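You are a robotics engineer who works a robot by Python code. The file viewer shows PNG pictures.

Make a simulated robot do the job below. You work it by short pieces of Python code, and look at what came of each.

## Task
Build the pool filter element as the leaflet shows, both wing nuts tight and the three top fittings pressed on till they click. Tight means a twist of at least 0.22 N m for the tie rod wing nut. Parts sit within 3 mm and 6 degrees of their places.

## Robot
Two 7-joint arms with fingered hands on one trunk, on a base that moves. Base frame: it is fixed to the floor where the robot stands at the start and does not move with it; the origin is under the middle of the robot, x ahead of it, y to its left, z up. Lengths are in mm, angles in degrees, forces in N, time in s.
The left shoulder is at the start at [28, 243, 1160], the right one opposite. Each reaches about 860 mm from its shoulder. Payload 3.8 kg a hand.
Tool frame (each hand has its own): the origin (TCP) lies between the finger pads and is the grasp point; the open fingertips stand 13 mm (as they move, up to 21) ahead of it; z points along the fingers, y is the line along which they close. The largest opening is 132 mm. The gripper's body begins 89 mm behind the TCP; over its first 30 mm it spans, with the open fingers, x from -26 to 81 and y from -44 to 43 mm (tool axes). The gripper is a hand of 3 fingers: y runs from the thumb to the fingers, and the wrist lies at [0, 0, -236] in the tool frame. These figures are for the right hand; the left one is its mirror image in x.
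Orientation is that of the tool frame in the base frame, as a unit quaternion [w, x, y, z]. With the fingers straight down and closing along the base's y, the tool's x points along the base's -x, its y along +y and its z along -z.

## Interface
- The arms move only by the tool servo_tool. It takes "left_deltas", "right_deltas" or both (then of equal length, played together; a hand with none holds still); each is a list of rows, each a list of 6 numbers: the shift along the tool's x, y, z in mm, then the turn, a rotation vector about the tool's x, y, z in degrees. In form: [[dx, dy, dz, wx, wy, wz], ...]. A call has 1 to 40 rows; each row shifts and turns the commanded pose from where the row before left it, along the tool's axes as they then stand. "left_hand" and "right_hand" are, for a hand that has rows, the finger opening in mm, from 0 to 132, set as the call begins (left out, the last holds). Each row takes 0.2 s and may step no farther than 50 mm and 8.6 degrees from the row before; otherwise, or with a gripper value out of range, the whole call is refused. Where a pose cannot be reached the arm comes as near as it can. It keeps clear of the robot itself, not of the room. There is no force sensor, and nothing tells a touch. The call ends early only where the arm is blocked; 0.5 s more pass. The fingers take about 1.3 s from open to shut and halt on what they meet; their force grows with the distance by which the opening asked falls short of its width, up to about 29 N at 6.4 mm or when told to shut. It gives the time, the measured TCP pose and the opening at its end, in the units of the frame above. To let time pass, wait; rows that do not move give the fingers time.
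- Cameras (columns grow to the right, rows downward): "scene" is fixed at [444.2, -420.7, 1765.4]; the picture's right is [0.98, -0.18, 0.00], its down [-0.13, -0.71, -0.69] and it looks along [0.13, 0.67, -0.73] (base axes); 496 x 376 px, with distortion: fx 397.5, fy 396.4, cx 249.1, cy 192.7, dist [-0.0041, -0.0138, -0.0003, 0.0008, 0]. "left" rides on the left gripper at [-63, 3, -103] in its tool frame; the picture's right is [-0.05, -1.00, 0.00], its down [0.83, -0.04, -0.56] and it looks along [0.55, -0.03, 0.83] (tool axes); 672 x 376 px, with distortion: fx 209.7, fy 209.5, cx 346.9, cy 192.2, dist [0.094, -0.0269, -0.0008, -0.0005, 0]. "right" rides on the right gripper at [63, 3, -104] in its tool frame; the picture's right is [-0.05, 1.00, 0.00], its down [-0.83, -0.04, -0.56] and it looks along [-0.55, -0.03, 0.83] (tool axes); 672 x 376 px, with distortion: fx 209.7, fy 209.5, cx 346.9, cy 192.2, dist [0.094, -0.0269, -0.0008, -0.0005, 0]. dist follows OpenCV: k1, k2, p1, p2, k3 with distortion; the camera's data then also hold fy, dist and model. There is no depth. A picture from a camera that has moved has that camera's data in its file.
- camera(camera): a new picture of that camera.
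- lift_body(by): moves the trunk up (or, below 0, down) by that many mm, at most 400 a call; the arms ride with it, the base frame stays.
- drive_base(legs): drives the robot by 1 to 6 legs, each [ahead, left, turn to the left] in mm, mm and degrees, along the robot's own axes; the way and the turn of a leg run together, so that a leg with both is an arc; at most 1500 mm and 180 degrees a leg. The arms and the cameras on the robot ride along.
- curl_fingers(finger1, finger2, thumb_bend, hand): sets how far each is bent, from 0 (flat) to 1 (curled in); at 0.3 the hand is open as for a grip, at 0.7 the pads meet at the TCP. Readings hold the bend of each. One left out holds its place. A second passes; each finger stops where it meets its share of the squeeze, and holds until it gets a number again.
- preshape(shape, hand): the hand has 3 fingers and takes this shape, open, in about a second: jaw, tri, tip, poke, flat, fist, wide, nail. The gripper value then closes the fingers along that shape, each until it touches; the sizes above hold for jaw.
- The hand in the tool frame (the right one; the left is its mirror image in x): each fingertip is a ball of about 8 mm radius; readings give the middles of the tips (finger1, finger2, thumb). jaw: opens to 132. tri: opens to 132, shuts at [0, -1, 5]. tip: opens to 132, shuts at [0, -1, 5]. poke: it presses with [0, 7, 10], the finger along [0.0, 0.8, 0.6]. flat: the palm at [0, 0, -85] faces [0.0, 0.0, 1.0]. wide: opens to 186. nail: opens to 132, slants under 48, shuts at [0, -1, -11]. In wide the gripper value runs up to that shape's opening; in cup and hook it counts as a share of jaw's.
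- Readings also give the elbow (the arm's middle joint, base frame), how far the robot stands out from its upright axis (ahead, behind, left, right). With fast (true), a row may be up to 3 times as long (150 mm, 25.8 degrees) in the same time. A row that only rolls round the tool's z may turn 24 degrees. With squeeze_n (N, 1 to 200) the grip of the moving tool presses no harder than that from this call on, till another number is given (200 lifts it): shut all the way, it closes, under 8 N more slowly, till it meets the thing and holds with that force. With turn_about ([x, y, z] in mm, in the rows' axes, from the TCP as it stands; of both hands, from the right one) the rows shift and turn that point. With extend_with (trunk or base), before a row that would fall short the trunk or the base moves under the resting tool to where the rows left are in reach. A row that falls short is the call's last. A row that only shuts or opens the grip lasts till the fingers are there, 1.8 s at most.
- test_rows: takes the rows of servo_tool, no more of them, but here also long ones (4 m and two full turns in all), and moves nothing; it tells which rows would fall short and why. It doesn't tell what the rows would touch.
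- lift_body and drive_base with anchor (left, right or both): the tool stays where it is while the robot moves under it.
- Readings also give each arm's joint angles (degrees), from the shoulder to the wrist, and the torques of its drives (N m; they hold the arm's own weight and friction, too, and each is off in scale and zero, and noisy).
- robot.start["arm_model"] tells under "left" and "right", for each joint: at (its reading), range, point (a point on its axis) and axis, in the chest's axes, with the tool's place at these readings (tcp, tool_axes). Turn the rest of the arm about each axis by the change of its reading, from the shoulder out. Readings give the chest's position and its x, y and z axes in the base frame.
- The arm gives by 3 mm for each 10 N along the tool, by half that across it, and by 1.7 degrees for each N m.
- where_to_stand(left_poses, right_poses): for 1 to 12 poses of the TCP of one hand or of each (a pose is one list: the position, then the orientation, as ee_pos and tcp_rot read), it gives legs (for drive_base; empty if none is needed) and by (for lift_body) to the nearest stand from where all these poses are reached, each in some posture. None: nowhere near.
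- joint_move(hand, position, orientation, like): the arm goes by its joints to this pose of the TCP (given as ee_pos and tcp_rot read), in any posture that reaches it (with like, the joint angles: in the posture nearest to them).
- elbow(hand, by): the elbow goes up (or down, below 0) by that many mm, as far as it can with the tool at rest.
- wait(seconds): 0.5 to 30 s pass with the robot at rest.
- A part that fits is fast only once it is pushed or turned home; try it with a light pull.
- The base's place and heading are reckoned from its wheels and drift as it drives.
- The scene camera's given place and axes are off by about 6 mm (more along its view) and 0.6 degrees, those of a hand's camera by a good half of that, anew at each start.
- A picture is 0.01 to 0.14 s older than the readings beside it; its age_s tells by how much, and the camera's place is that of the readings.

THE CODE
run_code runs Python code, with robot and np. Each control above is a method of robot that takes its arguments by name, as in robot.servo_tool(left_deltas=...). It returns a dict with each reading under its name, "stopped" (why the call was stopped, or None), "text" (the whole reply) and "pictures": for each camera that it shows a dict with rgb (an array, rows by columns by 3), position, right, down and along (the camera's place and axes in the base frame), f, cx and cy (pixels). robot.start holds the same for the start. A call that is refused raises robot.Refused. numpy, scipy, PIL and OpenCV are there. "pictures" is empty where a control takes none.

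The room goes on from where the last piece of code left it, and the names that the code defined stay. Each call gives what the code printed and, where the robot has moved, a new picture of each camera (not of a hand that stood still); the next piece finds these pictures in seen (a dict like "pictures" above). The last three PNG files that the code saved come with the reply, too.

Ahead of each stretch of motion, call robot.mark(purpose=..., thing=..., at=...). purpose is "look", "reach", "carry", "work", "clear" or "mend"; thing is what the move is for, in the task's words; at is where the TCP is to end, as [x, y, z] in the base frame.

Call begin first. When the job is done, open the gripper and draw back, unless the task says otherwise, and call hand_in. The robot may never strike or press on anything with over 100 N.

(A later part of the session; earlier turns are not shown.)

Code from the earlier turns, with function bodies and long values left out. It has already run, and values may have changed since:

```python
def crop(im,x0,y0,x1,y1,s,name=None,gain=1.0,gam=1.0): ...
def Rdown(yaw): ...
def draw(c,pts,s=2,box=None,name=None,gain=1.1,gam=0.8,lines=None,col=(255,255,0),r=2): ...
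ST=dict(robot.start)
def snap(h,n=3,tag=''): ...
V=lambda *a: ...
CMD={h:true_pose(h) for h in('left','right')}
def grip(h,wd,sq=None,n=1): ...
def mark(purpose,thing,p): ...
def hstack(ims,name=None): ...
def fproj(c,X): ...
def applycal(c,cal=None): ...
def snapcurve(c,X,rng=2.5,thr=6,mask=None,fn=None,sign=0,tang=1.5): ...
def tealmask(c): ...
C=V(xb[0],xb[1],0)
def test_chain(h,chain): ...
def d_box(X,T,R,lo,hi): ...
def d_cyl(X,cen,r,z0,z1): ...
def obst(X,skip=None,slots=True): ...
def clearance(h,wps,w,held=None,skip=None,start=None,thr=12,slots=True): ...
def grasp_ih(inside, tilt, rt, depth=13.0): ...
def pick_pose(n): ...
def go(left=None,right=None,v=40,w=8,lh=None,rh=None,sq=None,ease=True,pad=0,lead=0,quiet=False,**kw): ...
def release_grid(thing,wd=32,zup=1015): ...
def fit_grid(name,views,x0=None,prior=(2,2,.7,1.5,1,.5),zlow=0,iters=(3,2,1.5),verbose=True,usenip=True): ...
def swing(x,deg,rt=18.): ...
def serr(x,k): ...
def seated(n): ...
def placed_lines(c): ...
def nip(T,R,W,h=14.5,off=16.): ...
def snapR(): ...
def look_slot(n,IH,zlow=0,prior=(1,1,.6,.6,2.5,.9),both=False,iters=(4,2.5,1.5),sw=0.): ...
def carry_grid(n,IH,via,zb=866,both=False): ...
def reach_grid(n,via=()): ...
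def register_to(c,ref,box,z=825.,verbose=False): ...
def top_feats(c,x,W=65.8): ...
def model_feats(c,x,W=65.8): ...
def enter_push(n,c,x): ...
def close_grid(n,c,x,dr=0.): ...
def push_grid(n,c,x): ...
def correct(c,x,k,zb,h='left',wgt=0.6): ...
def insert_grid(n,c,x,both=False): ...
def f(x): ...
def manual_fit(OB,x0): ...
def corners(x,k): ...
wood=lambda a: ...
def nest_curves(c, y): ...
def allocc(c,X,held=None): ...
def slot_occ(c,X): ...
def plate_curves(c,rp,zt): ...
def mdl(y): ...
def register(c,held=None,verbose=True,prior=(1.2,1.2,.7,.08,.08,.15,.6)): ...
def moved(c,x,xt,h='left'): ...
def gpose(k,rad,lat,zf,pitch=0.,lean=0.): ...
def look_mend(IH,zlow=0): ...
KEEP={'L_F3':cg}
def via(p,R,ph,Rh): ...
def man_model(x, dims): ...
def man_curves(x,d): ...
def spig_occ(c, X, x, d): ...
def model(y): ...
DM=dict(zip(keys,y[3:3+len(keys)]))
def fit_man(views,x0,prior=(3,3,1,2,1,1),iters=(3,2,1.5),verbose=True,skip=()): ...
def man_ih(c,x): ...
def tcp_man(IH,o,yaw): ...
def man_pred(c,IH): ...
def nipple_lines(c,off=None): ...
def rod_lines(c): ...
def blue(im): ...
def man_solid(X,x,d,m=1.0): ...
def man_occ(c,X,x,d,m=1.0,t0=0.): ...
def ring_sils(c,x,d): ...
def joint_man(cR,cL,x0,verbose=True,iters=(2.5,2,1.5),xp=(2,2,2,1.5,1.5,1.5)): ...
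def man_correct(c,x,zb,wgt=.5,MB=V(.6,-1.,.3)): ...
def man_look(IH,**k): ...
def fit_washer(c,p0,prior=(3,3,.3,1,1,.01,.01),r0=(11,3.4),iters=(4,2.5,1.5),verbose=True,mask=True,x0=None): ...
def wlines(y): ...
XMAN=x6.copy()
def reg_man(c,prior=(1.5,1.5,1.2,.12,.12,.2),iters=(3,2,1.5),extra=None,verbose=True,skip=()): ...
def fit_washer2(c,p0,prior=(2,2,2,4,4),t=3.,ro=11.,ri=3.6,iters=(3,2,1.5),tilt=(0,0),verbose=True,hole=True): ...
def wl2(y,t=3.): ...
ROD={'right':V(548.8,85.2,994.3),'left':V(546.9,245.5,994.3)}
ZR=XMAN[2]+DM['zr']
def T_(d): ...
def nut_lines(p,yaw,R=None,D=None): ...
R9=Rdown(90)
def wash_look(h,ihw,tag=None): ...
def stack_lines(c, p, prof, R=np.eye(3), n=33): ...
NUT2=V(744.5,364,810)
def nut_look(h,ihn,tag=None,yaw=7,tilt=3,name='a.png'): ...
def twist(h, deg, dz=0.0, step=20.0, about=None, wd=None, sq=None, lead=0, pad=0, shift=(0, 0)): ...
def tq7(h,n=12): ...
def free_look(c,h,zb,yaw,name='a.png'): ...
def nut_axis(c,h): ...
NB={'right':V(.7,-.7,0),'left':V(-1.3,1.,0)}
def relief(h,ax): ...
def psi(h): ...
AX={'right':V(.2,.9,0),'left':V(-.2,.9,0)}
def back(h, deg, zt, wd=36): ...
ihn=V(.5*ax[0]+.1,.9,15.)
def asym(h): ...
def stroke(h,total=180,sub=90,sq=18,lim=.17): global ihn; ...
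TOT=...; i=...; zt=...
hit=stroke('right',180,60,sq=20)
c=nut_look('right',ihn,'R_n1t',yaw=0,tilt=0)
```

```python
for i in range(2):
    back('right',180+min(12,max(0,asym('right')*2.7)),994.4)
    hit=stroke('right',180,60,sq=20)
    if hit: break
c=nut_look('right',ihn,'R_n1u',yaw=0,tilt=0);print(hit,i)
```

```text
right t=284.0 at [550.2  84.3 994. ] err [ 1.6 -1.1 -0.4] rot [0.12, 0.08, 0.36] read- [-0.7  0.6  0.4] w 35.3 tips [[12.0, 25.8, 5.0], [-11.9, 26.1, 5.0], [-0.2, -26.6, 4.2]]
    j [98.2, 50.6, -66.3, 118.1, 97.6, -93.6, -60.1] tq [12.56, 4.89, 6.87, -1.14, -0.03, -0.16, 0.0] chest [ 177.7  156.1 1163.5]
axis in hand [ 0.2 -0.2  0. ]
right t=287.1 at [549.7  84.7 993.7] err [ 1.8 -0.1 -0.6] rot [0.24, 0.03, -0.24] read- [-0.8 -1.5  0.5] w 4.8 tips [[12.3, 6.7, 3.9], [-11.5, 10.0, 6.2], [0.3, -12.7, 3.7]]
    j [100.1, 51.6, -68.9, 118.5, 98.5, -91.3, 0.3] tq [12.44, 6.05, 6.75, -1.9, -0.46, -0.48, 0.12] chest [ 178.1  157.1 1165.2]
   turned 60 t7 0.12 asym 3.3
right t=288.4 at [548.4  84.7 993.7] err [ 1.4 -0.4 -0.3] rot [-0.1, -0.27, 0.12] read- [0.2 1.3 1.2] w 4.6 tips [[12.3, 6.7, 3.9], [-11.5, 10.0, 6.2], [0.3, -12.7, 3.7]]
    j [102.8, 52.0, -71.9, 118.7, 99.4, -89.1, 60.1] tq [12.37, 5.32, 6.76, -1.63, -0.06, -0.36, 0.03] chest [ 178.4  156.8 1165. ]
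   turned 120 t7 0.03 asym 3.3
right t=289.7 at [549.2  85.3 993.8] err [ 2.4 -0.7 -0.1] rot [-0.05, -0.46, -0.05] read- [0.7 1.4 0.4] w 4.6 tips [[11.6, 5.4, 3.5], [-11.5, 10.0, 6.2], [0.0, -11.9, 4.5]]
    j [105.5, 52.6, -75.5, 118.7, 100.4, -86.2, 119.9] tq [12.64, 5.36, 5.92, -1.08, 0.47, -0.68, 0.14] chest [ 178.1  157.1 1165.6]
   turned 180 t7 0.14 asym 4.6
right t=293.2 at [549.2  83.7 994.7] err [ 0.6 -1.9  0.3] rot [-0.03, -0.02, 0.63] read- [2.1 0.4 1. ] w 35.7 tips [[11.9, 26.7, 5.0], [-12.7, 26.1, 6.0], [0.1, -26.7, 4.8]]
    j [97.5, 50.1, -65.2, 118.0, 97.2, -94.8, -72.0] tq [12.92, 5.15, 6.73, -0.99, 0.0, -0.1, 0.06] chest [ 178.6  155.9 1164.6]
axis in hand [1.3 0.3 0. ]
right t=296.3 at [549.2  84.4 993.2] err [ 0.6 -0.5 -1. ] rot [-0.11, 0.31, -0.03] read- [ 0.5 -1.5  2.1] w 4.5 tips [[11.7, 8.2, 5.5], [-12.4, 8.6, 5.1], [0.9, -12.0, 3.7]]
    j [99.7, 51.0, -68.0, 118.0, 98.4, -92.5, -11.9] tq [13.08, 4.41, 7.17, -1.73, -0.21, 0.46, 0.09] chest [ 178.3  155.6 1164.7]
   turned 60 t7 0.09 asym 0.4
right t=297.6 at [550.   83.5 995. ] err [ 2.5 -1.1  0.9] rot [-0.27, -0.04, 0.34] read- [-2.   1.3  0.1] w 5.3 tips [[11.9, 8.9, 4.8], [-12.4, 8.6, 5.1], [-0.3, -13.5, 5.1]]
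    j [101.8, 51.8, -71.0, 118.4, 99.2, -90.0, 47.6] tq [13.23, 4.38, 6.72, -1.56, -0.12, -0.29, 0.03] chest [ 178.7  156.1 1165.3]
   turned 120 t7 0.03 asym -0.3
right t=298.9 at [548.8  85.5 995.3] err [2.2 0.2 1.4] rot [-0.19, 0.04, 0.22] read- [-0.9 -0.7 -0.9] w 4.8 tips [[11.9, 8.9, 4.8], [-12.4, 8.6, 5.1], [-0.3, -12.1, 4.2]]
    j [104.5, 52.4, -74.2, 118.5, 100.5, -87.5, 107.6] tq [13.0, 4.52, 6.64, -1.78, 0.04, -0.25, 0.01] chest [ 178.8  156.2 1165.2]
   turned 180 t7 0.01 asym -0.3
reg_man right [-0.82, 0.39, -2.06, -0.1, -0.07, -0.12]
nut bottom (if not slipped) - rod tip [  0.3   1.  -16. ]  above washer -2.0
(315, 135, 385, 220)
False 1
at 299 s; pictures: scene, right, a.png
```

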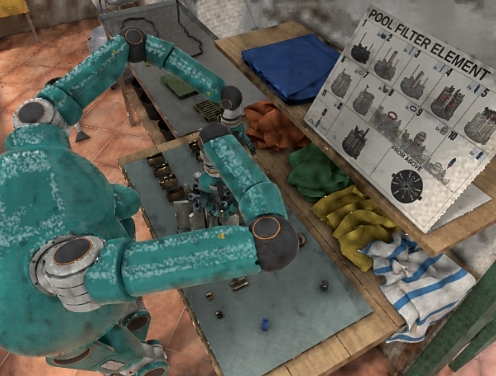

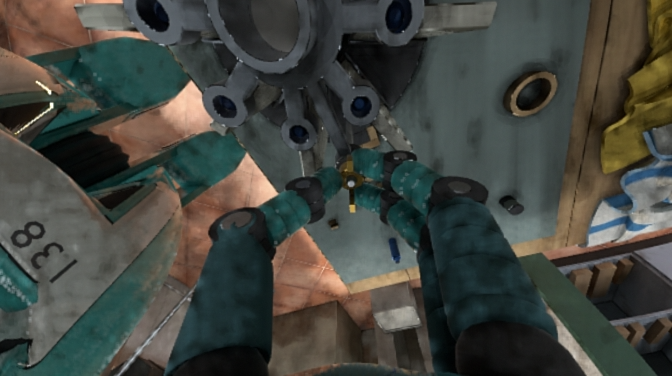

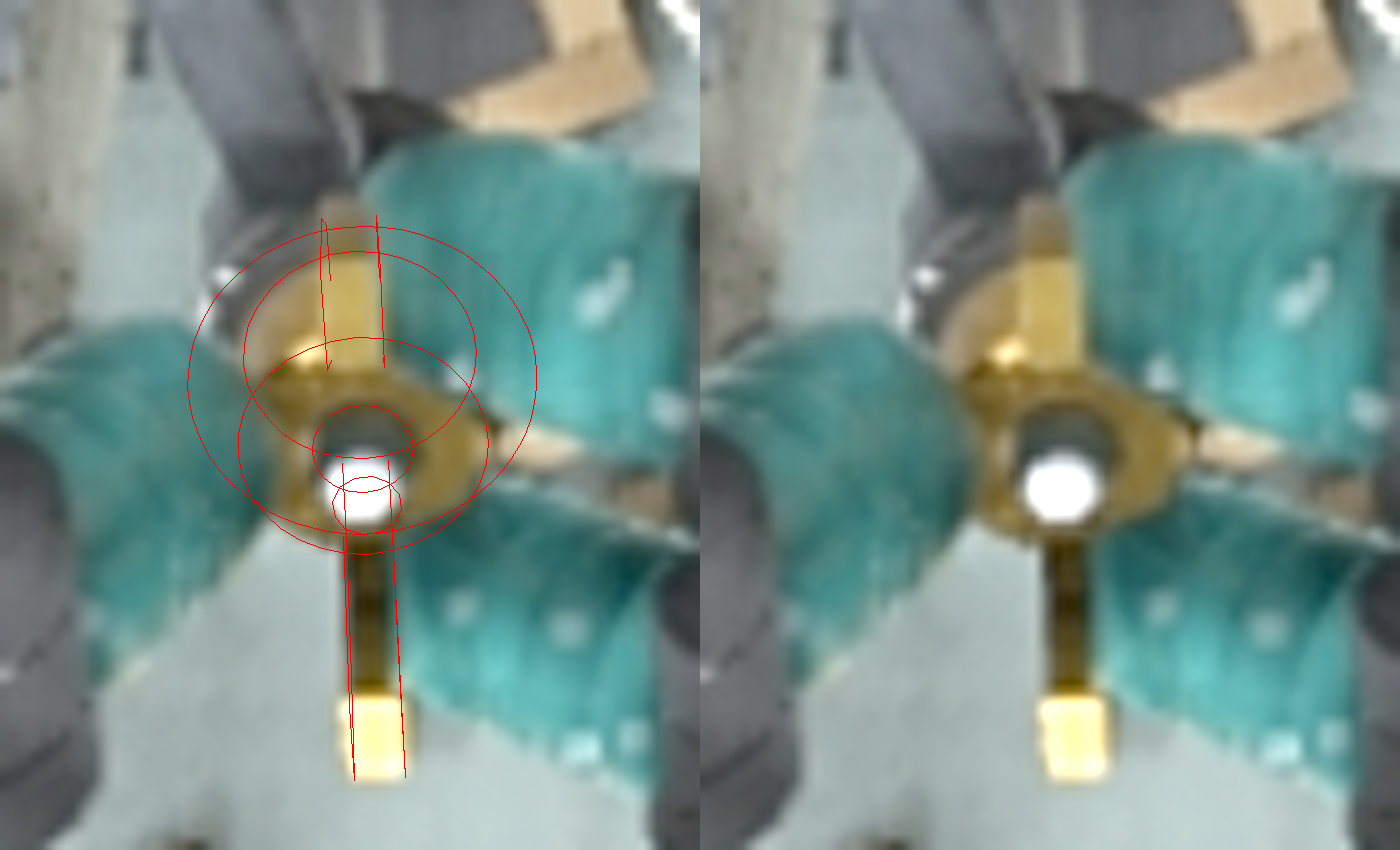

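```python
twist('right',58,.15);t7=ST['right_joint torques'][6];print(t7,asym('right'))
hit=t7>.17 or asym('right')>6;TOT=2164
if not hit:
    for i in range(2):
        back('right',180+min(12,max(0,asym('right')*2.7)),994.2)
        c=applycal(snap('right'));reg_man(c);KEEP['R_n1v%d'%i]=c;free_look(c,'right',ZR+2.6,psi('right'),'b.png')
        hit=stroke('right',180,60,sq=20)
        if hit: break
c=nut_look('right',ihn,'R_n1w',yaw=0,tilt=0);print(hit,i)
```

```text
right t=300.2 at [548.1  85.6 993.3] err [ 1.3 -0.9 -0.5] rot [-0.11, 0.33, -0.02] read- [-0.4 -0.1  0.9] w 5.5 tips [[11.7, 8.3, 4.8], [-12.4, 8.6, 5.1], [-0.3, -12.1, 4.2]]
    j [107.9, 53.0, -78.1, 118.3, 102.1, -84.4, 165.0] tq [12.72, 4.11, 6.46, -1.81, 0.22, -0.34, 0.03] chest [ 178.5  156.3 1165. ]
0.03 0.29999999999999893
right t=303.9 at [549.7  85.7 994. ] err [ 1.6  0.8 -0.2] rot [-0.12, -0.09, 0.47] read- [-0.3 -1.4  0.2] w 35.1 tips [[11.6, 26.5, 5.3], [-11.9, 25.7, 6.1], [-0.5, -26.8, 3.8]]
    j [99.5, 50.9, -68.1, 118.2, 98.1, -92.3, -15.0] tq [12.61, 5.04, 6.88, -1.06, -0.07, -0.09, 0.01] chest [ 178.2  156.2 1165.3]
reg_man right [-0.86, 0.78, -0.59, 0.05, 0.05, 0.01]
(312, 142, 382, 222)
axis in hand [ 0.4 -1.2  0. ]
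right t=306.9 at [549.9  84.8 993.3] err [ 2.6 -0.1 -0.7] rot [-0.12, -0.19, 0.07] read- [-0.3 -0.2  0.7] w 5.2 tips [[11.8, 4.6, 3.8], [-11.9, 8.3, 6.3], [-0.5, -13.0, 2.8]]
    j [102.0, 51.7, -71.0, 118.5, 99.0, -89.9, 45.2] tq [12.95, 5.07, 5.97, -1.65, 0.38, -0.86, 0.1] chest [ 178.4  156.6 1165.2]
   turned 60 t7 0.1 asym 3.7
right t=308.1 at [549.   84.8 992.8] err [ 2.2 -0.9 -1. ] rot [-0.22, -0.26, 0.19] read- [-0.1  1.2  0.9] w 5.5 tips [[11.8, 5.4, 3.9], [-11.9, 8.3, 6.3], [0.1, -13.0, 3.2]]
    j [105.1, 52.4, -74.6, 118.7, 100.4, -87.0, 105.0] tq [13.04, 3.89, 6.92, -0.71, 0.6, 0.04, 0.0] chest [ 178.9  156.2 1164.9]
   turned 120 t7 0.0 asym 2.9
right t=309.4 at [549.9  84.3 992.8] err [ 2.7 -2.2 -0.9] rot [-0.12, -0.01, 0.1] read- [-0.6  1.2  0.8] w 5.5 tips [[11.8, 5.4, 3.9], [-11.9, 8.3, 6.3], [0.1, -13.0, 3.2]]
    j [108.2, 53.0, -78.5, 118.5, 101.9, -84.2, 164.3] tq [13.73, 2.8, 7.64, -1.16, 0.55, 0.63, 0.13] chest [ 178.9  155.7 1164.9]
   turned 180 t7 0.13 asym 2.9
right t=313.0 at [549.7  85.6 992.7] err [ 1.5  0.7 -1.5] rot [0.06, 0.17, 0.11] read- [-0.7 -0.8  1.1] w 36.8 tips [[12.0, 26.1, 6.3], [-12.1, 26.2, 4.6], [0.4, -26.5, 3.9]]
    j [99.6, 51.1, -68.2, 118.1, 98.2, -92.0, -22.6] tq [13.32, 4.92, 6.82, -1.02, 0.11, -0.18, -0.05] chest [ 178.5  156.2 1165.2]
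reg_man right [0.41, 0.15, -1.19, -0.09, 0.03, -0.04]
(314, 142, 384, 222)
axis in hand [ 1.4 -0.   0. ]
right t=316.2 at [548.3  84.1 992. ] err [ 0.5 -0.4 -2. ] rot [-0.13, 0.11, 0.06] read- [0.4 0.7 1.9] w 8.8 tips [[12.1, 7.8, 3.6], [-12.4, 7.1, 4.4], [0.1, -12.3, 3.3]]
    j [102.0, 51.9, -71.1, 118.3, 99.4, -89.8, 37.1] tq [13.57, 4.14, 7.05, -2.39, -0.27, 0.31, 0.15] chest [ 178.2  156.  1165.1]
   turned 60 t7 0.15 asym -0.7
right t=317.5 at [548.4  84.9 994.3] err [ 1.7 -0.1  0.4] rot [0.06, -0.13, 0.5] read- [0.3 1.4 0.3] w 8.2 tips [[12.6, 3.3, 3.1], [-12.5, 11.4, 5.6], [0.6, -11.3, 1.3]]
    j [104.9, 52.5, -74.1, 118.6, 100.5, -87.3, 96.8] tq [12.33, 4.32, 6.16, -2.16, 0.0, -0.4, 0.09] chest [ 178.5  156.2 1164.9]
   turned 120 t7 0.09 asym 8.1
reg_man right [0.58, 1.47, -1.0, -0.06, -0.01, 0.09]
nut bottom (if not slipped) - rod tip [  1.2   1.9 -16. ]  above washer -1.9
(315, 134, 385, 219)
True 1
at 317 s; pictures: scene, right, b.png, a.png
```

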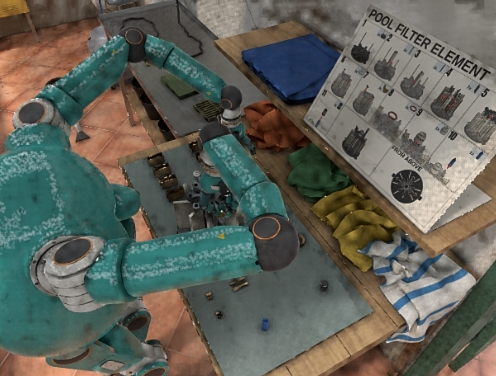

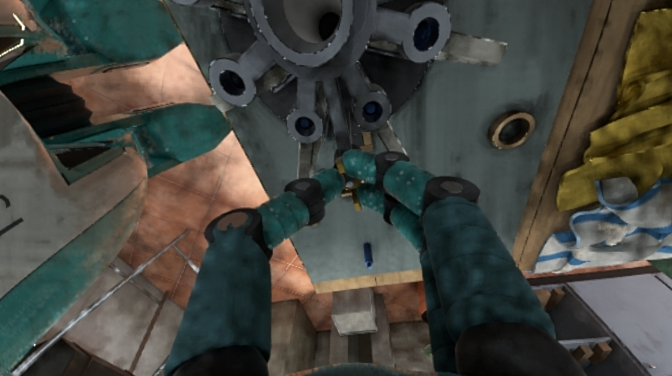

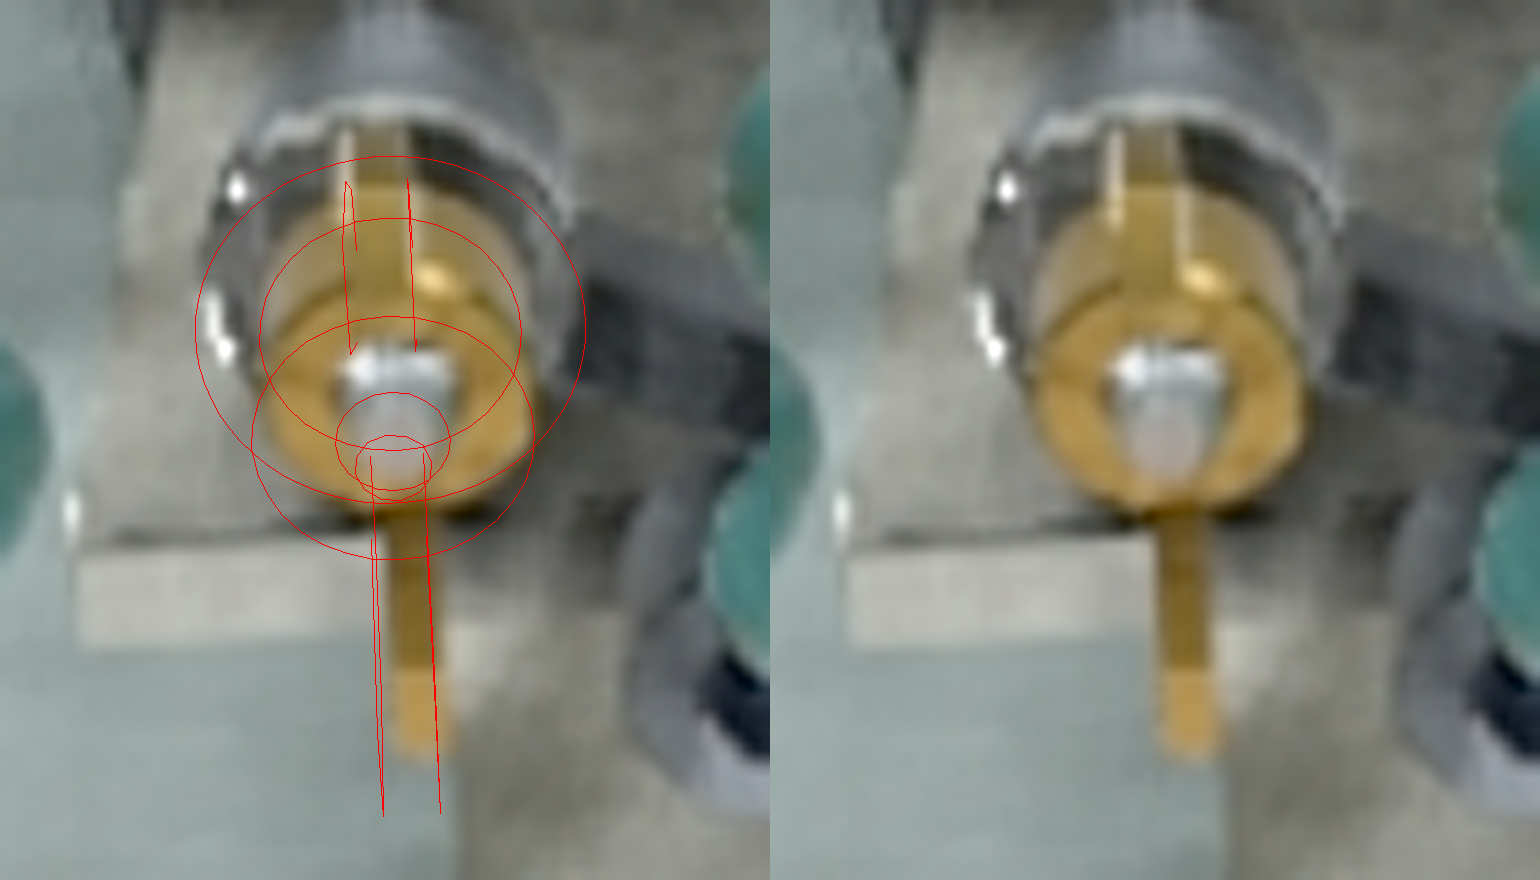

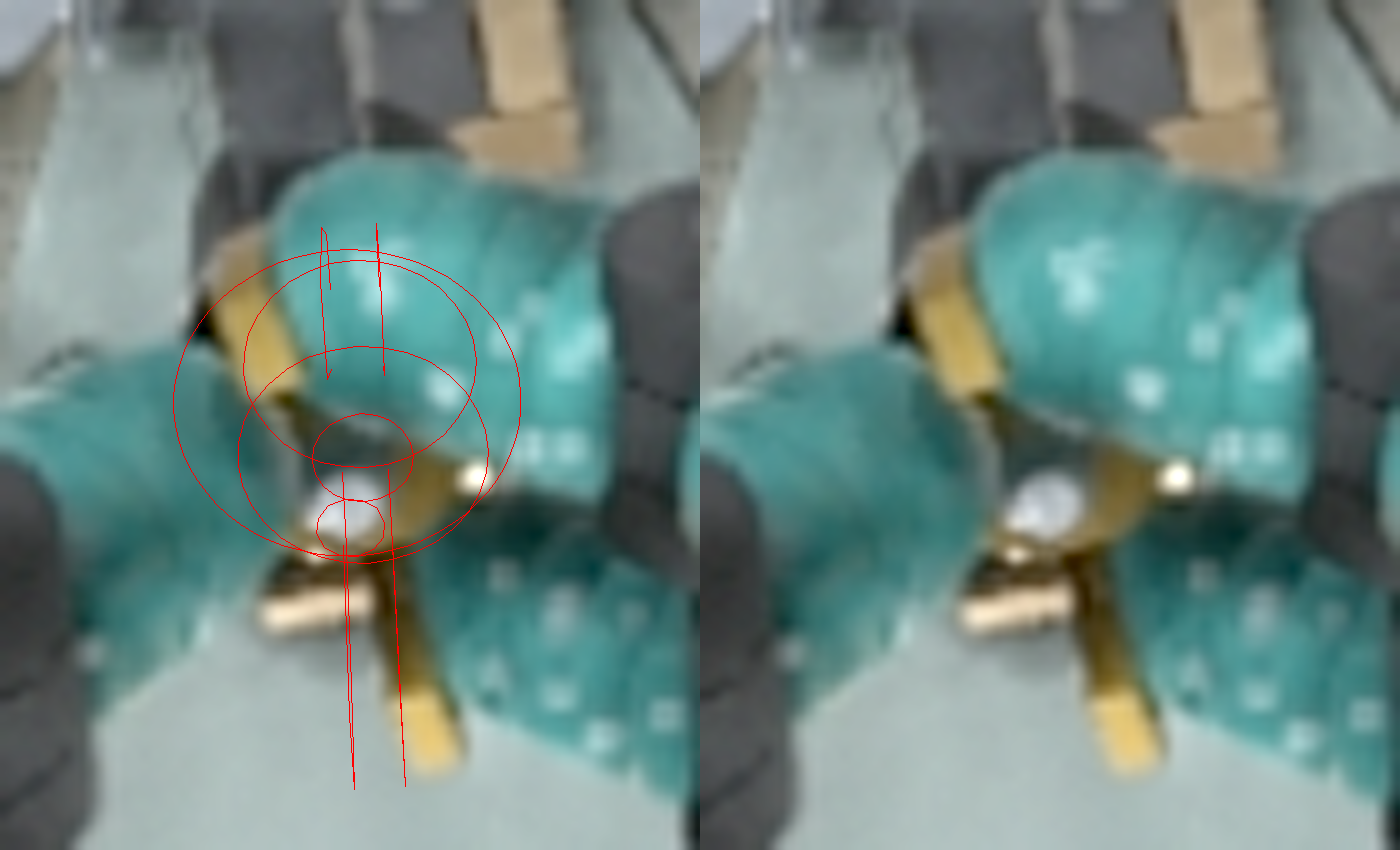

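```python
for k in ('R_n1j','R_n1m','R_n1p','R_n1s','R_n1u','R_n1v0','R_n1v1','R_n1w'):
    c=KEEP[k];dv0=c['dv'].copy();c['dv']=np.array([-.6,.9,1.2,0,0,0.]);applycal(c)
    x=fit_man([c],XMAN,prior=(2,2,4,1,4,4),iters=(5,3,2,1.5),verbose=False)
    cs=man_curves(x,DM);print(k,np.round(x-XMAN,2).tolist(),'ring z R,L',round(cs['r1'][:-1,2].mean()-ZR,1),round(cs['r0'][:-1,2].mean()-ZR,1))
    if k=='R_n1v1': draw(c,None,4,(280,0,672,240),'a.png',1.5,.7,lines=list(cs.values()));xv=x
s=applycal(snap('scene'));u=fproj(s,V(*C[:2],975))
crop(s['rgb'],int(u[0])-45,int(u[1])-40,int(u[0])+45,int(u[1])+40,10,'b.png',1.4,.7);
```

```text
R_n1j [-0.35, -0.28, -1.09, 0.11, 0.16, 0.1] ring z R,L -1.3 -0.9
R_n1m [-0.32, 0.55, 0.2, -0.11, -0.09, -0.06] ring z R,L 0.3 0.1
R_n1p [0.44, -0.27, -0.04, 0.06, -0.23, -0.04] ring z R,L 0.3 -0.4
R_n1s [-0.03, -0.31, -0.03, 0.21, -0.2, 0.16] ring z R,L 0.2 -0.3
R_n1u [-0.32, 1.19, 4.34, 0.29, 4.16, 0.15] ring z R,L -1.5 10.1
R_n1v0 [1.16, 0.99, 2.76, -0.37, 1.59, -0.84] ring z R,L 0.5 5.0
R_n1v1 [-0.13, 1.09, 1.32, -0.53, -0.29, -1.04] ring z R,L 1.7 0.9
R_n1w [-1.33, 0.83, 5.55, 0.06, 6.42, 0.57] ring z R,L -3.5 14.4
at 317 s; pictures: a.png, b.png
```

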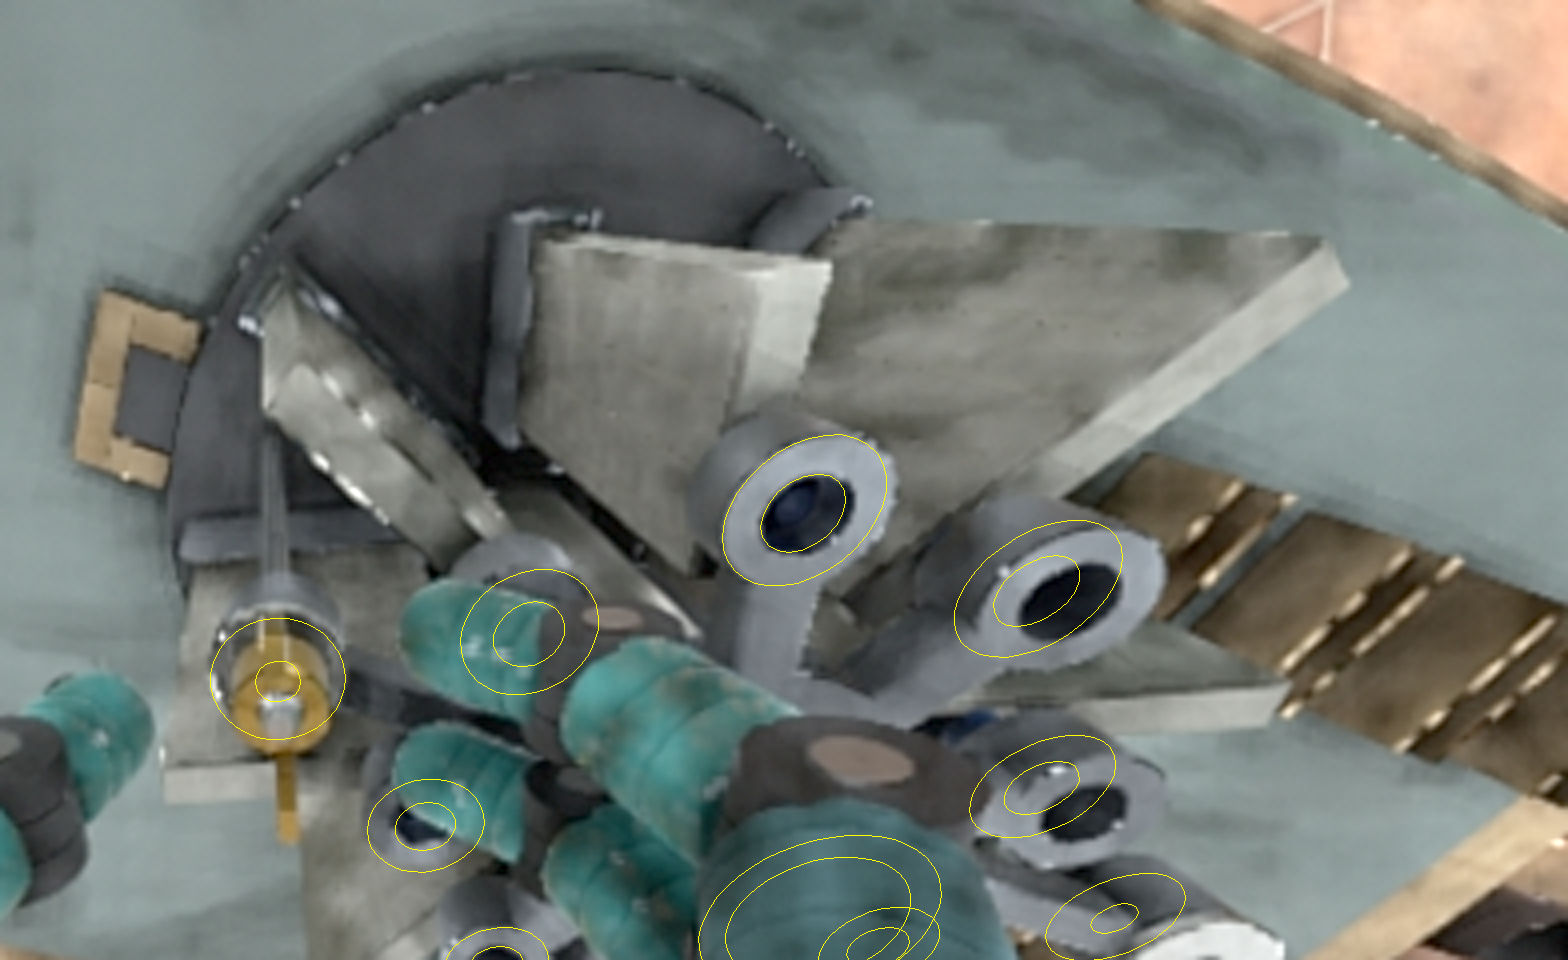

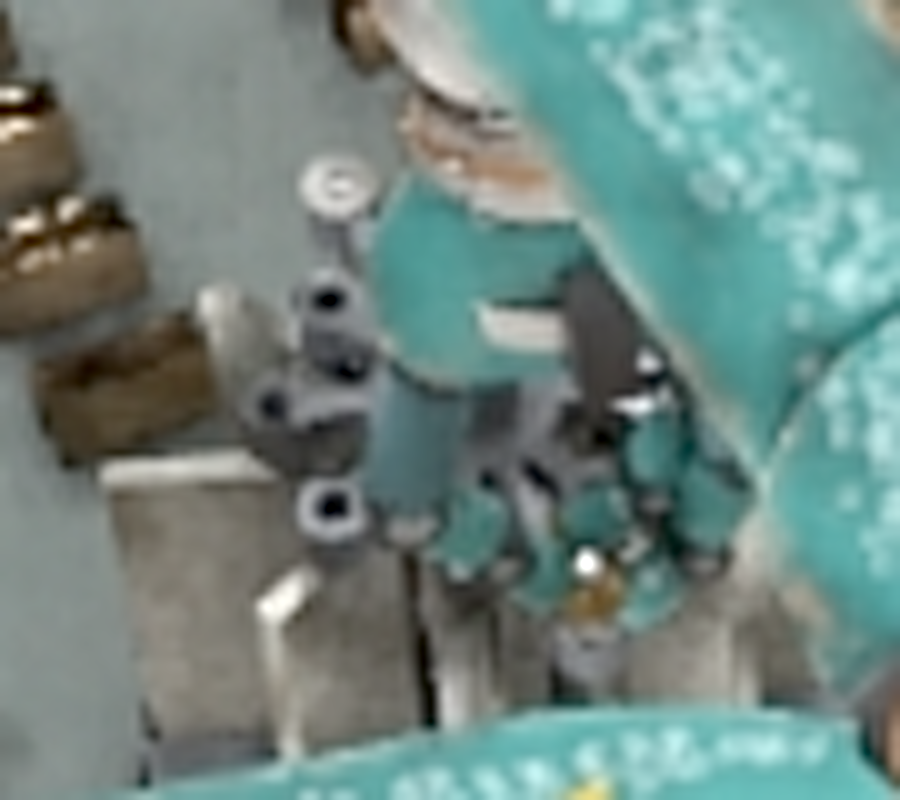

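```python
def man_state(c,h='right',x0=None,name=None):
    c['dv']=np.array([-.6,.9,1.2,0,0,0.]) if c['name']=='right' else np.array([-1.2,1.3,.8,0,0,0.]);applycal(c);best=None
    for t in ([0,1.5,3,4.5,6] if x0 is None else x0):
        xs=XMAN+np.r_[0,0,56*np.tan(np.radians(abs(t))),0,t,0]
        x=fit_man([c],xs,prior=(2,2,3,1,3,3),iters=(4,2.5,1.5),verbose=False)
        mk=tealmask(c);sc=0
        for n,X in man_curves(x,DM).items():
            uv,idx=snapcurve(c,X,1.,5,mk,tang=.8)
            if len(idx): sc+=(np.linalg.norm(uv-fproj(c,X)[idx],axis=1)<.6).sum()
        if best is None or sc>best[0]: best=(sc,x)
    x=best[1];cs=man_curves(x,DM);print('manifold',best[0],np.round(x-XMAN,2).tolist(),'ring z R,L',round(cs['r1'][:-1,2].mean()-ZR,1),round(cs['r0'][:-1,2].mean()-ZR,1))
    if name: draw(c,None,2,None,name,1.5,.7,lines=list(cs.values()))
    return x
mark('mend','tie rod wing nut',CMD['right'][0]+V(0,0,2))
ihn=V(-.3,.3,15.)
twist('right',-260,-.7)
c=applycal(snap('right'));KEEP['R_n1x']=c;x=man_state(c,name='a.png')
crop(c['rgb'],315,134,385,219,10,'b.png',1.8,.7);
```

```text
right t=320.6 at [549.5  83.2 998. ] err [ 2.2 -1.6  3.4] rot [0.06, -0.26, -0.05] read- [-1.2  1.4  0.1] w 6.2 tips [[12.0, 7.0, 4.0], [-12.2, 5.2, 4.0], [0.0, -6.5, 1.0]]
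    j [94.9, 49.0, -61.7, 118.4, 95.9, -97.6, -161.4] tq [11.67, 2.92, 5.11, -1.08, 0.2, 0.22, -0.06] chest [ 178.3  153.8 1164.4]
manifold 241 [-0.63, 1.66, 4.68, -0.16, 5.22, 0.09] ring z R,L -2.7 11.9
at 321 s; pictures: scene, right, a.png, b.png
```

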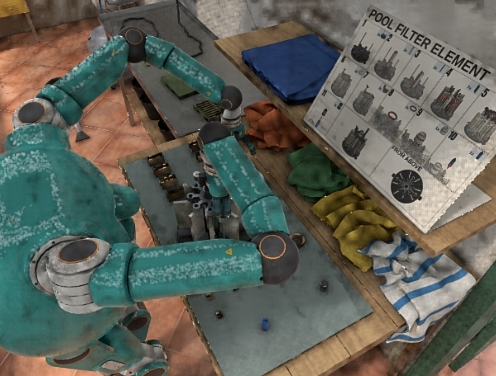

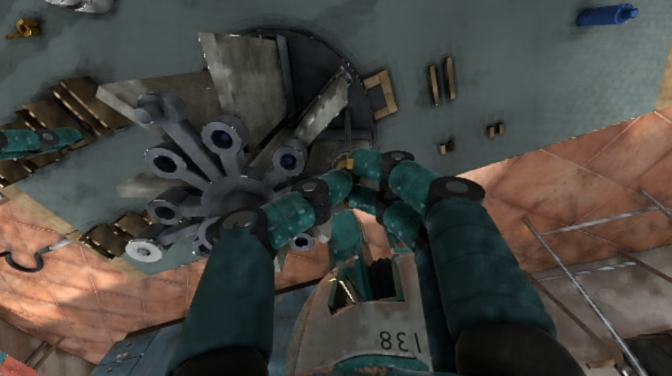

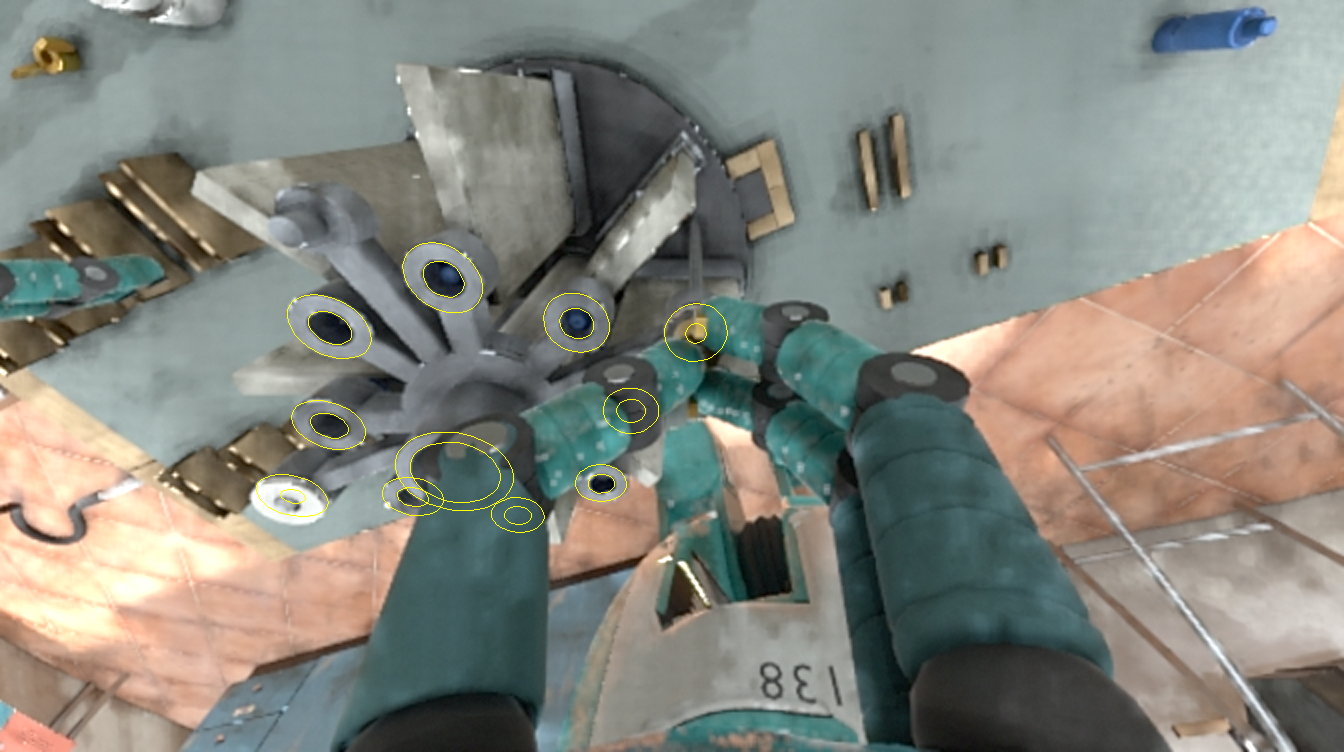

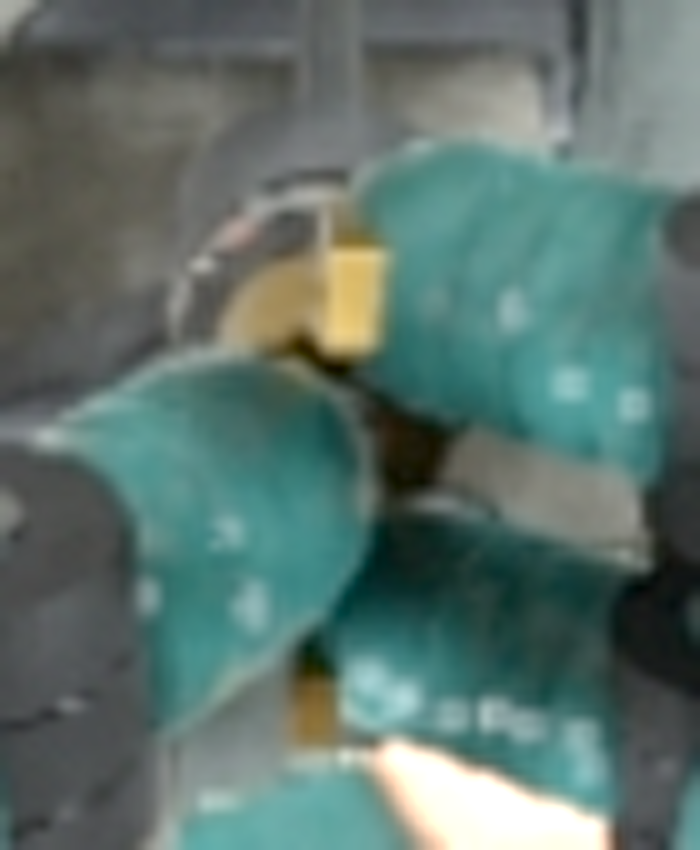

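```python
def regrip_stroke(h,bk,fw,zt,sq=14,dz=None):
    global ihn
    back(h,bk,zt)
    c=applycal(snap(h));ihn=V(AX[h][0],.9,15.)
    twist(h,fw,fw/360 if dz is None else dz,wd=0,sq=sq,lead=4,step=22)
    return applycal(snap(h))
c=regrip_stroke('right',-330,-330,994.0);x=man_state(c,x0=[2,3,4])
crop(c['rgb'],315,134,385,219,10,'b.png',1.8,.7);draw(c,None,2,None,'a.png',1.5,.7,lines=list(man_curves(x,DM).values()));
```

```text
right t=325.4 at [548.7  86.7 995.3] err [1.4 0.1 1.3] rot [-0.29, -0.1, 0.18] read- [-0.8  0.5 -0. ] w 36.3 tips [[11.7, 25.8, 4.6], [-12.4, 26.1, 4.8], [-0.3, -27.2, 3.5]]
    j [108.2, 52.7, -78.3, 118.2, 102.0, -84.4, 166.5] tq [12.34, 4.65, 6.52, -1.99, -0.1, -0.09, 0.06] chest [ 178.7  154.2 1164.1]
right t=331.3 at [549.1  87.2 994.9] err [ 1.3  0.6 -0. ] rot [0.14, 0.03, 0.15] read- [ 0.9 -0.2  0.7] w 10.1 tips [[12.7, 17.8, 5.1], [-12.8, 9.4, 4.2], [0.2, -10.8, 4.0]]
    j [95.1, 48.7, -62.1, 117.9, 96.0, -97.2, -161.8] tq [12.71, 5.38, 6.12, -1.11, 0.26, -1.07, -0.06] chest [ 178.4  156.2 1165.1]
manifold 238 [-2.01, 2.5, 0.65, -0.25, 1.92, 0.03] ring z R,L -2.1 3.3
at 331 s; pictures: scene, right, b.png, a.png
```

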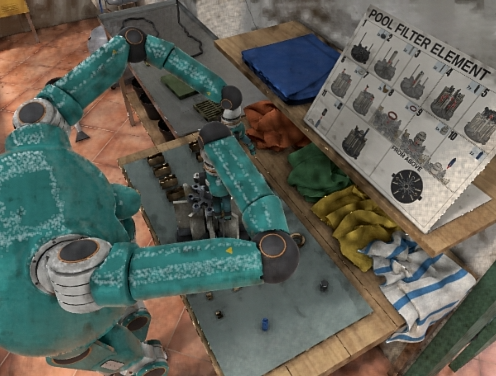

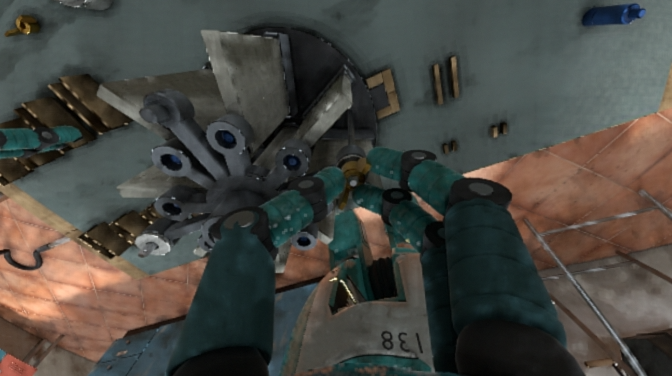

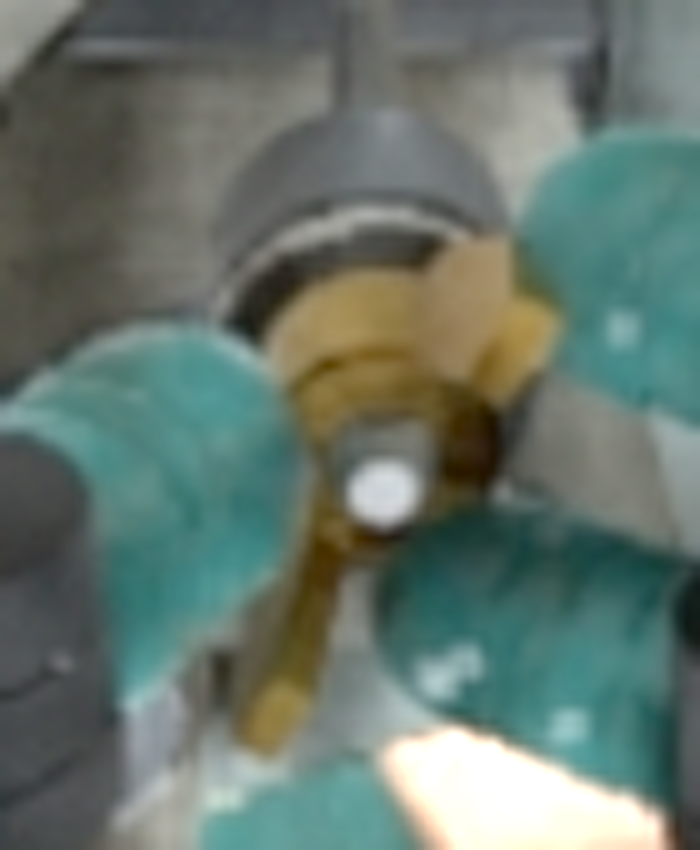

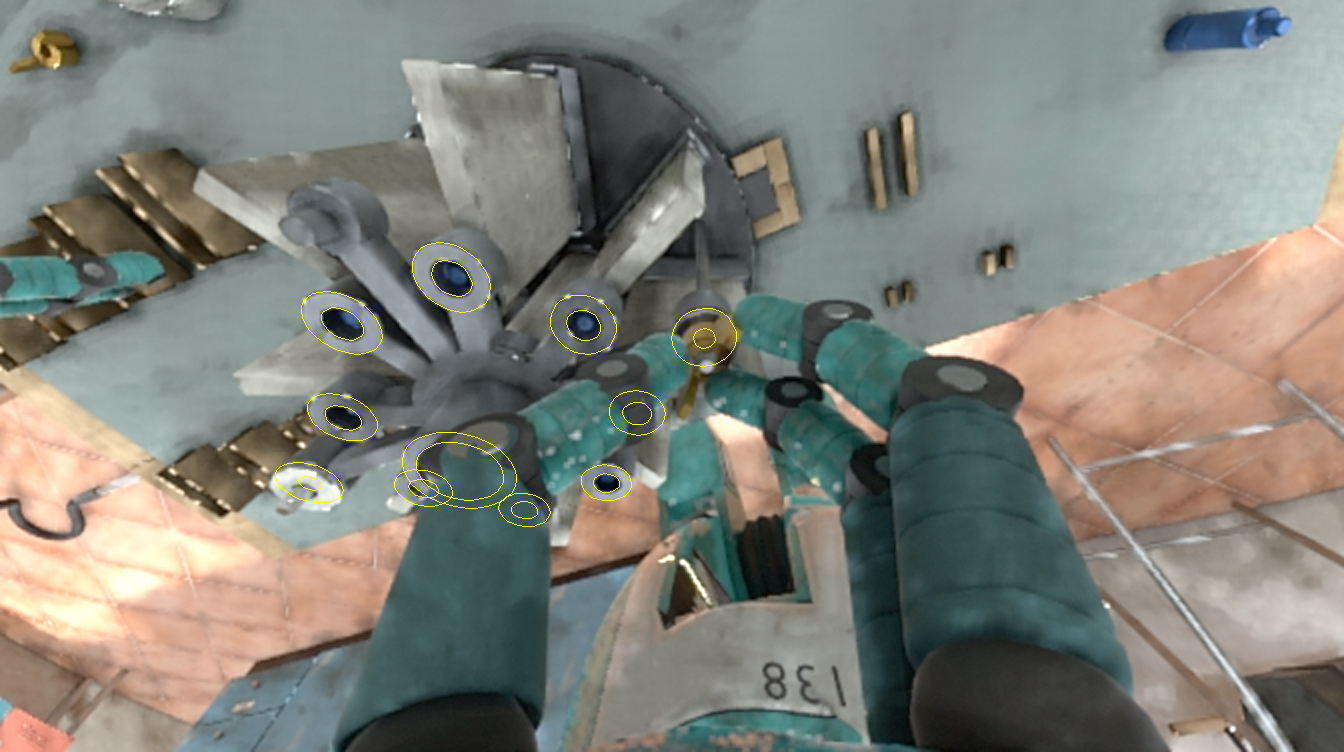

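```python
c=regrip_stroke('right',-212,-216,994.4);x=man_state(c,x0=[0,1,2])
crop(c['rgb'],315,134,385,219,10,'b.png',1.8,.7);draw(c,None,3,(100,60,420,290),'a.png',1.5,.7,lines=list(man_curves(x,DM).values()));KEEP['R_n1y']=c
for k in ('R_n1d','R_n1g','R_n1j'): 
    cc=dict(KEEP[k]);man_state(cc,x0=[0])
```

```text
right t=334.9 at [550.5  84.4 995.4] err [ 3.4 -0.6  1. ] rot [-0.1, 0.03, -0.02] read- [-1.2  1.3  0.5] w 36.9 tips [[12.8, 26.4, 5.1], [-12.2, 26.0, 5.4], [-0.7, -27.2, 4.6]]
    j [102.2, 51.8, -70.4, 118.4, 99.6, -90.5, 49.5] tq [13.2, 4.63, 6.62, -1.56, 0.09, -0.09, 0.03] chest [ 179.   156.2 1163.1]
right t=339.5 at [547.9  84.7 996.4] err [ 0.1 -1.9  1.4] rot [-0.39, -0.03, 0.13] read- [0.3 1.4 0.9] w 6.2 tips [[12.2, 9.1, 4.8], [-12.2, 6.1, 4.1], [0.3, -12.7, 2.4]]
    j [94.9, 48.4, -61.6, 117.9, 95.9, -98.2, -165.5] tq [13.72, 5.22, 7.8, -1.6, -0.72, -0.01, -0.03] chest [ 178.6  156.  1165.1]
manifold 241 [-1.85, 1.01, -0.77, 0.37, 0.19, 0.14] ring z R,L -1.0 -0.5
manifold 240 [-1.6, 0.49, -0.65, 0.06, -0.03, 0.38] ring z R,L -0.6 -0.7
manifold 247 [-1.81, -0.2, 0.2, -0.08, 0.1, 0.12] ring z R,L 0.1 0.3
manifold 273 [-0.35, -0.28, -1.09, 0.11, 0.16, 0.1] ring z R,L -1.3 -0.9
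at 340 s; pictures: scene, right, b.png, a.png
```

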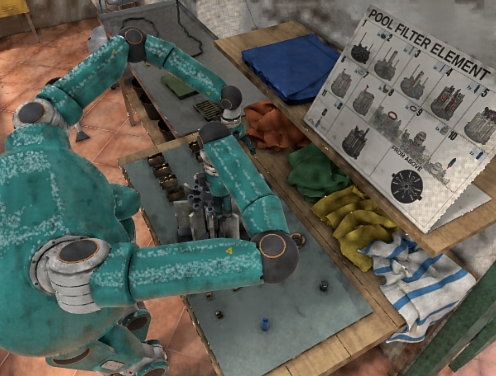

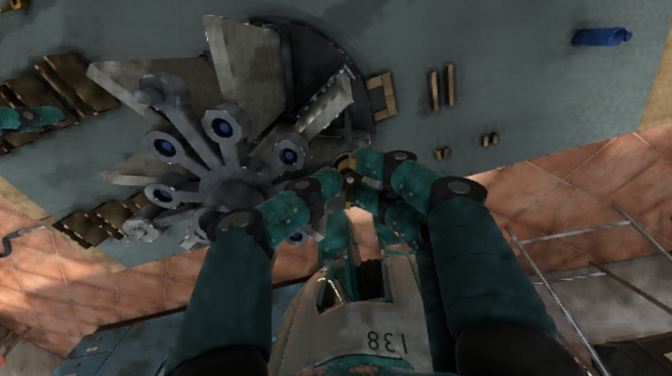

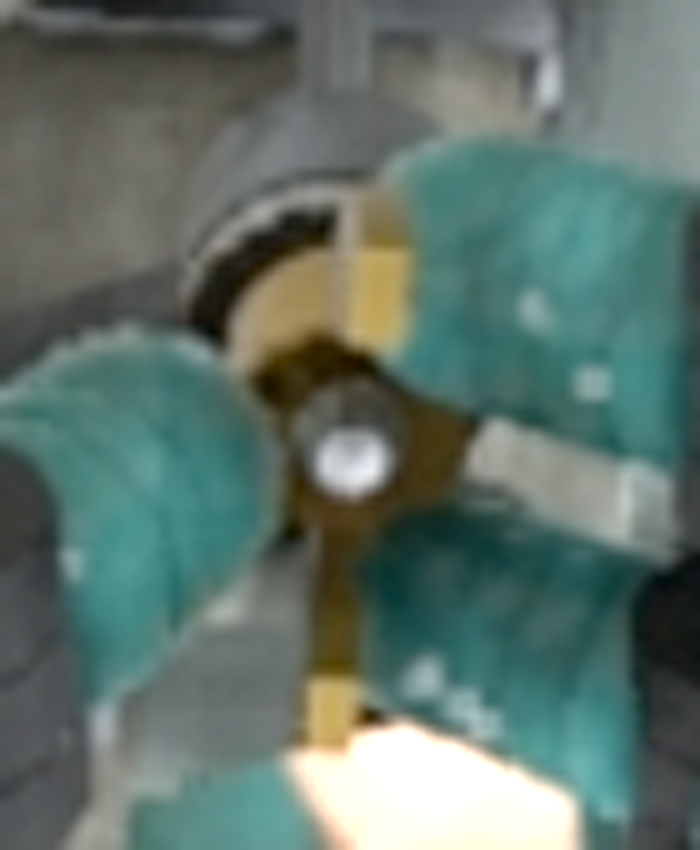

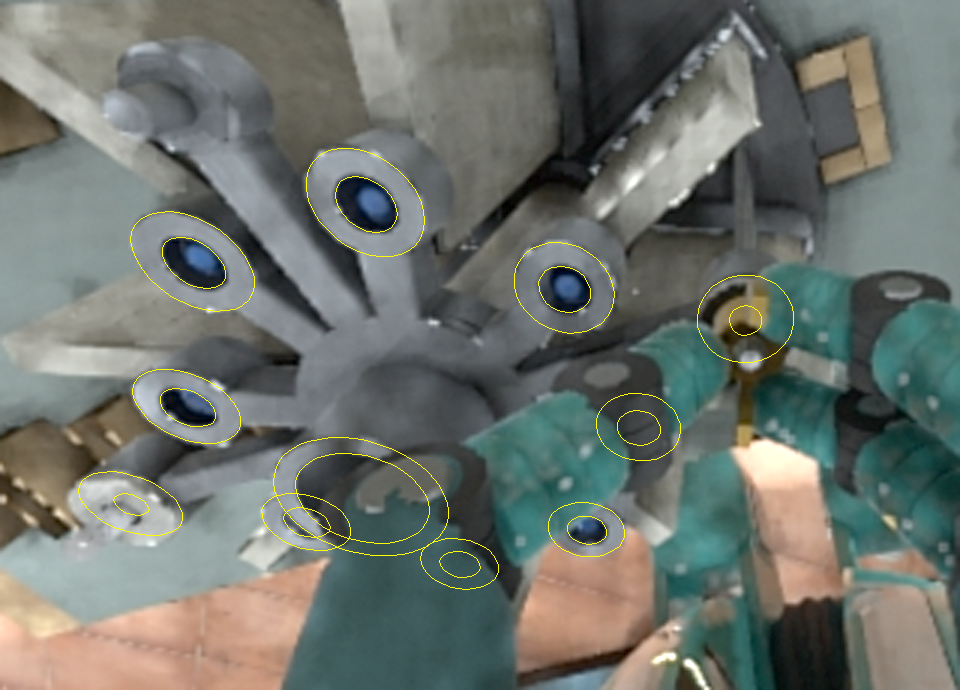

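```python
mark('clear','tie rod wing nut',CMD['right'][0])
grip('right',36)
c=applycal(snap('left'));KEEP['L_n2b']=c
u=fproj(c,NUT2+V(0,0,11));b=(int(u[0])-30,int(u[1])-35,int(u[0])+30,int(u[1])+35);print(b)
hstack([draw(c,None,12,b,None,1.4,.7,lines=nut_lines(NUT2,90),col=(255,0,0)),crop(c['rgb'],*b,12,None,1.4,.7)],'a.png')
t=ROD['left']
for ps in (100,140,160):
    o=test_chain('left',[[(V(744,364,826),R9)],[(V(735,360,870),R9)],[(V(t[0],t[1],1040),Rdown(ps))],[(V(t[0],t[1],996),Rdown(ps))]]+[[(V(t[0],t[1],996),Rdown(ps-k))] for k in (80,160,240,300,330)])
print([l for l in ST['text'].split('\n') if 'allow' in l]);print(robot.start['arm_model']['left']['range'])
```

```text
right t=340.7 at [549.   85.  997.1] err [ 1.3 -1.7  2.1] rot [-0.28, -0.13, -0.01] read- [0.3 3.2 1.7] w 35.9 tips [[12.2, 26.3, 5.0], [-12.8, 26.7, 4.6], [-0.4, -26.1, 3.9]]
    j [95.0, 48.4, -61.6, 117.8, 95.9, -98.2, -165.3] tq [13.24, 4.29, 6.53, -0.85, 0.03, -0.16, 0.04] chest [ 178.9  156.1 1165.1]
(357, 108, 417, 178)
22 left hand would fall short: row 19, 20, 21, 22 (row 19: joint 6, 7 at its end (1 is at the shoulder); short by 1.0 mm and 8.0 degrees; another posture of the arm reaches the last pose; with extend_with the robot looks for a place from which the rows are in reach)
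22 left hand would fall short: row 21, 22 (row 21: joint 7 at its end (1 is at the shoulder); short by 0.0 mm and 3.0 degrees; another posture of the arm reaches the last pose; with extend_with the robot looks for a place from which the rows are in reach)
23 every row is in reach
["right joints allow a turn about the tool's z of: [340.0, 0.0]"]
[[-66.0, 170.0], [-23.0, 147.0], [-147.0, 147.0], [2.0, 144.0], [-164.0, 164.0], [-115.0, 115.0], [-172.0, 172.0]]
at 341 s; pictures: scene, right, a.png
```

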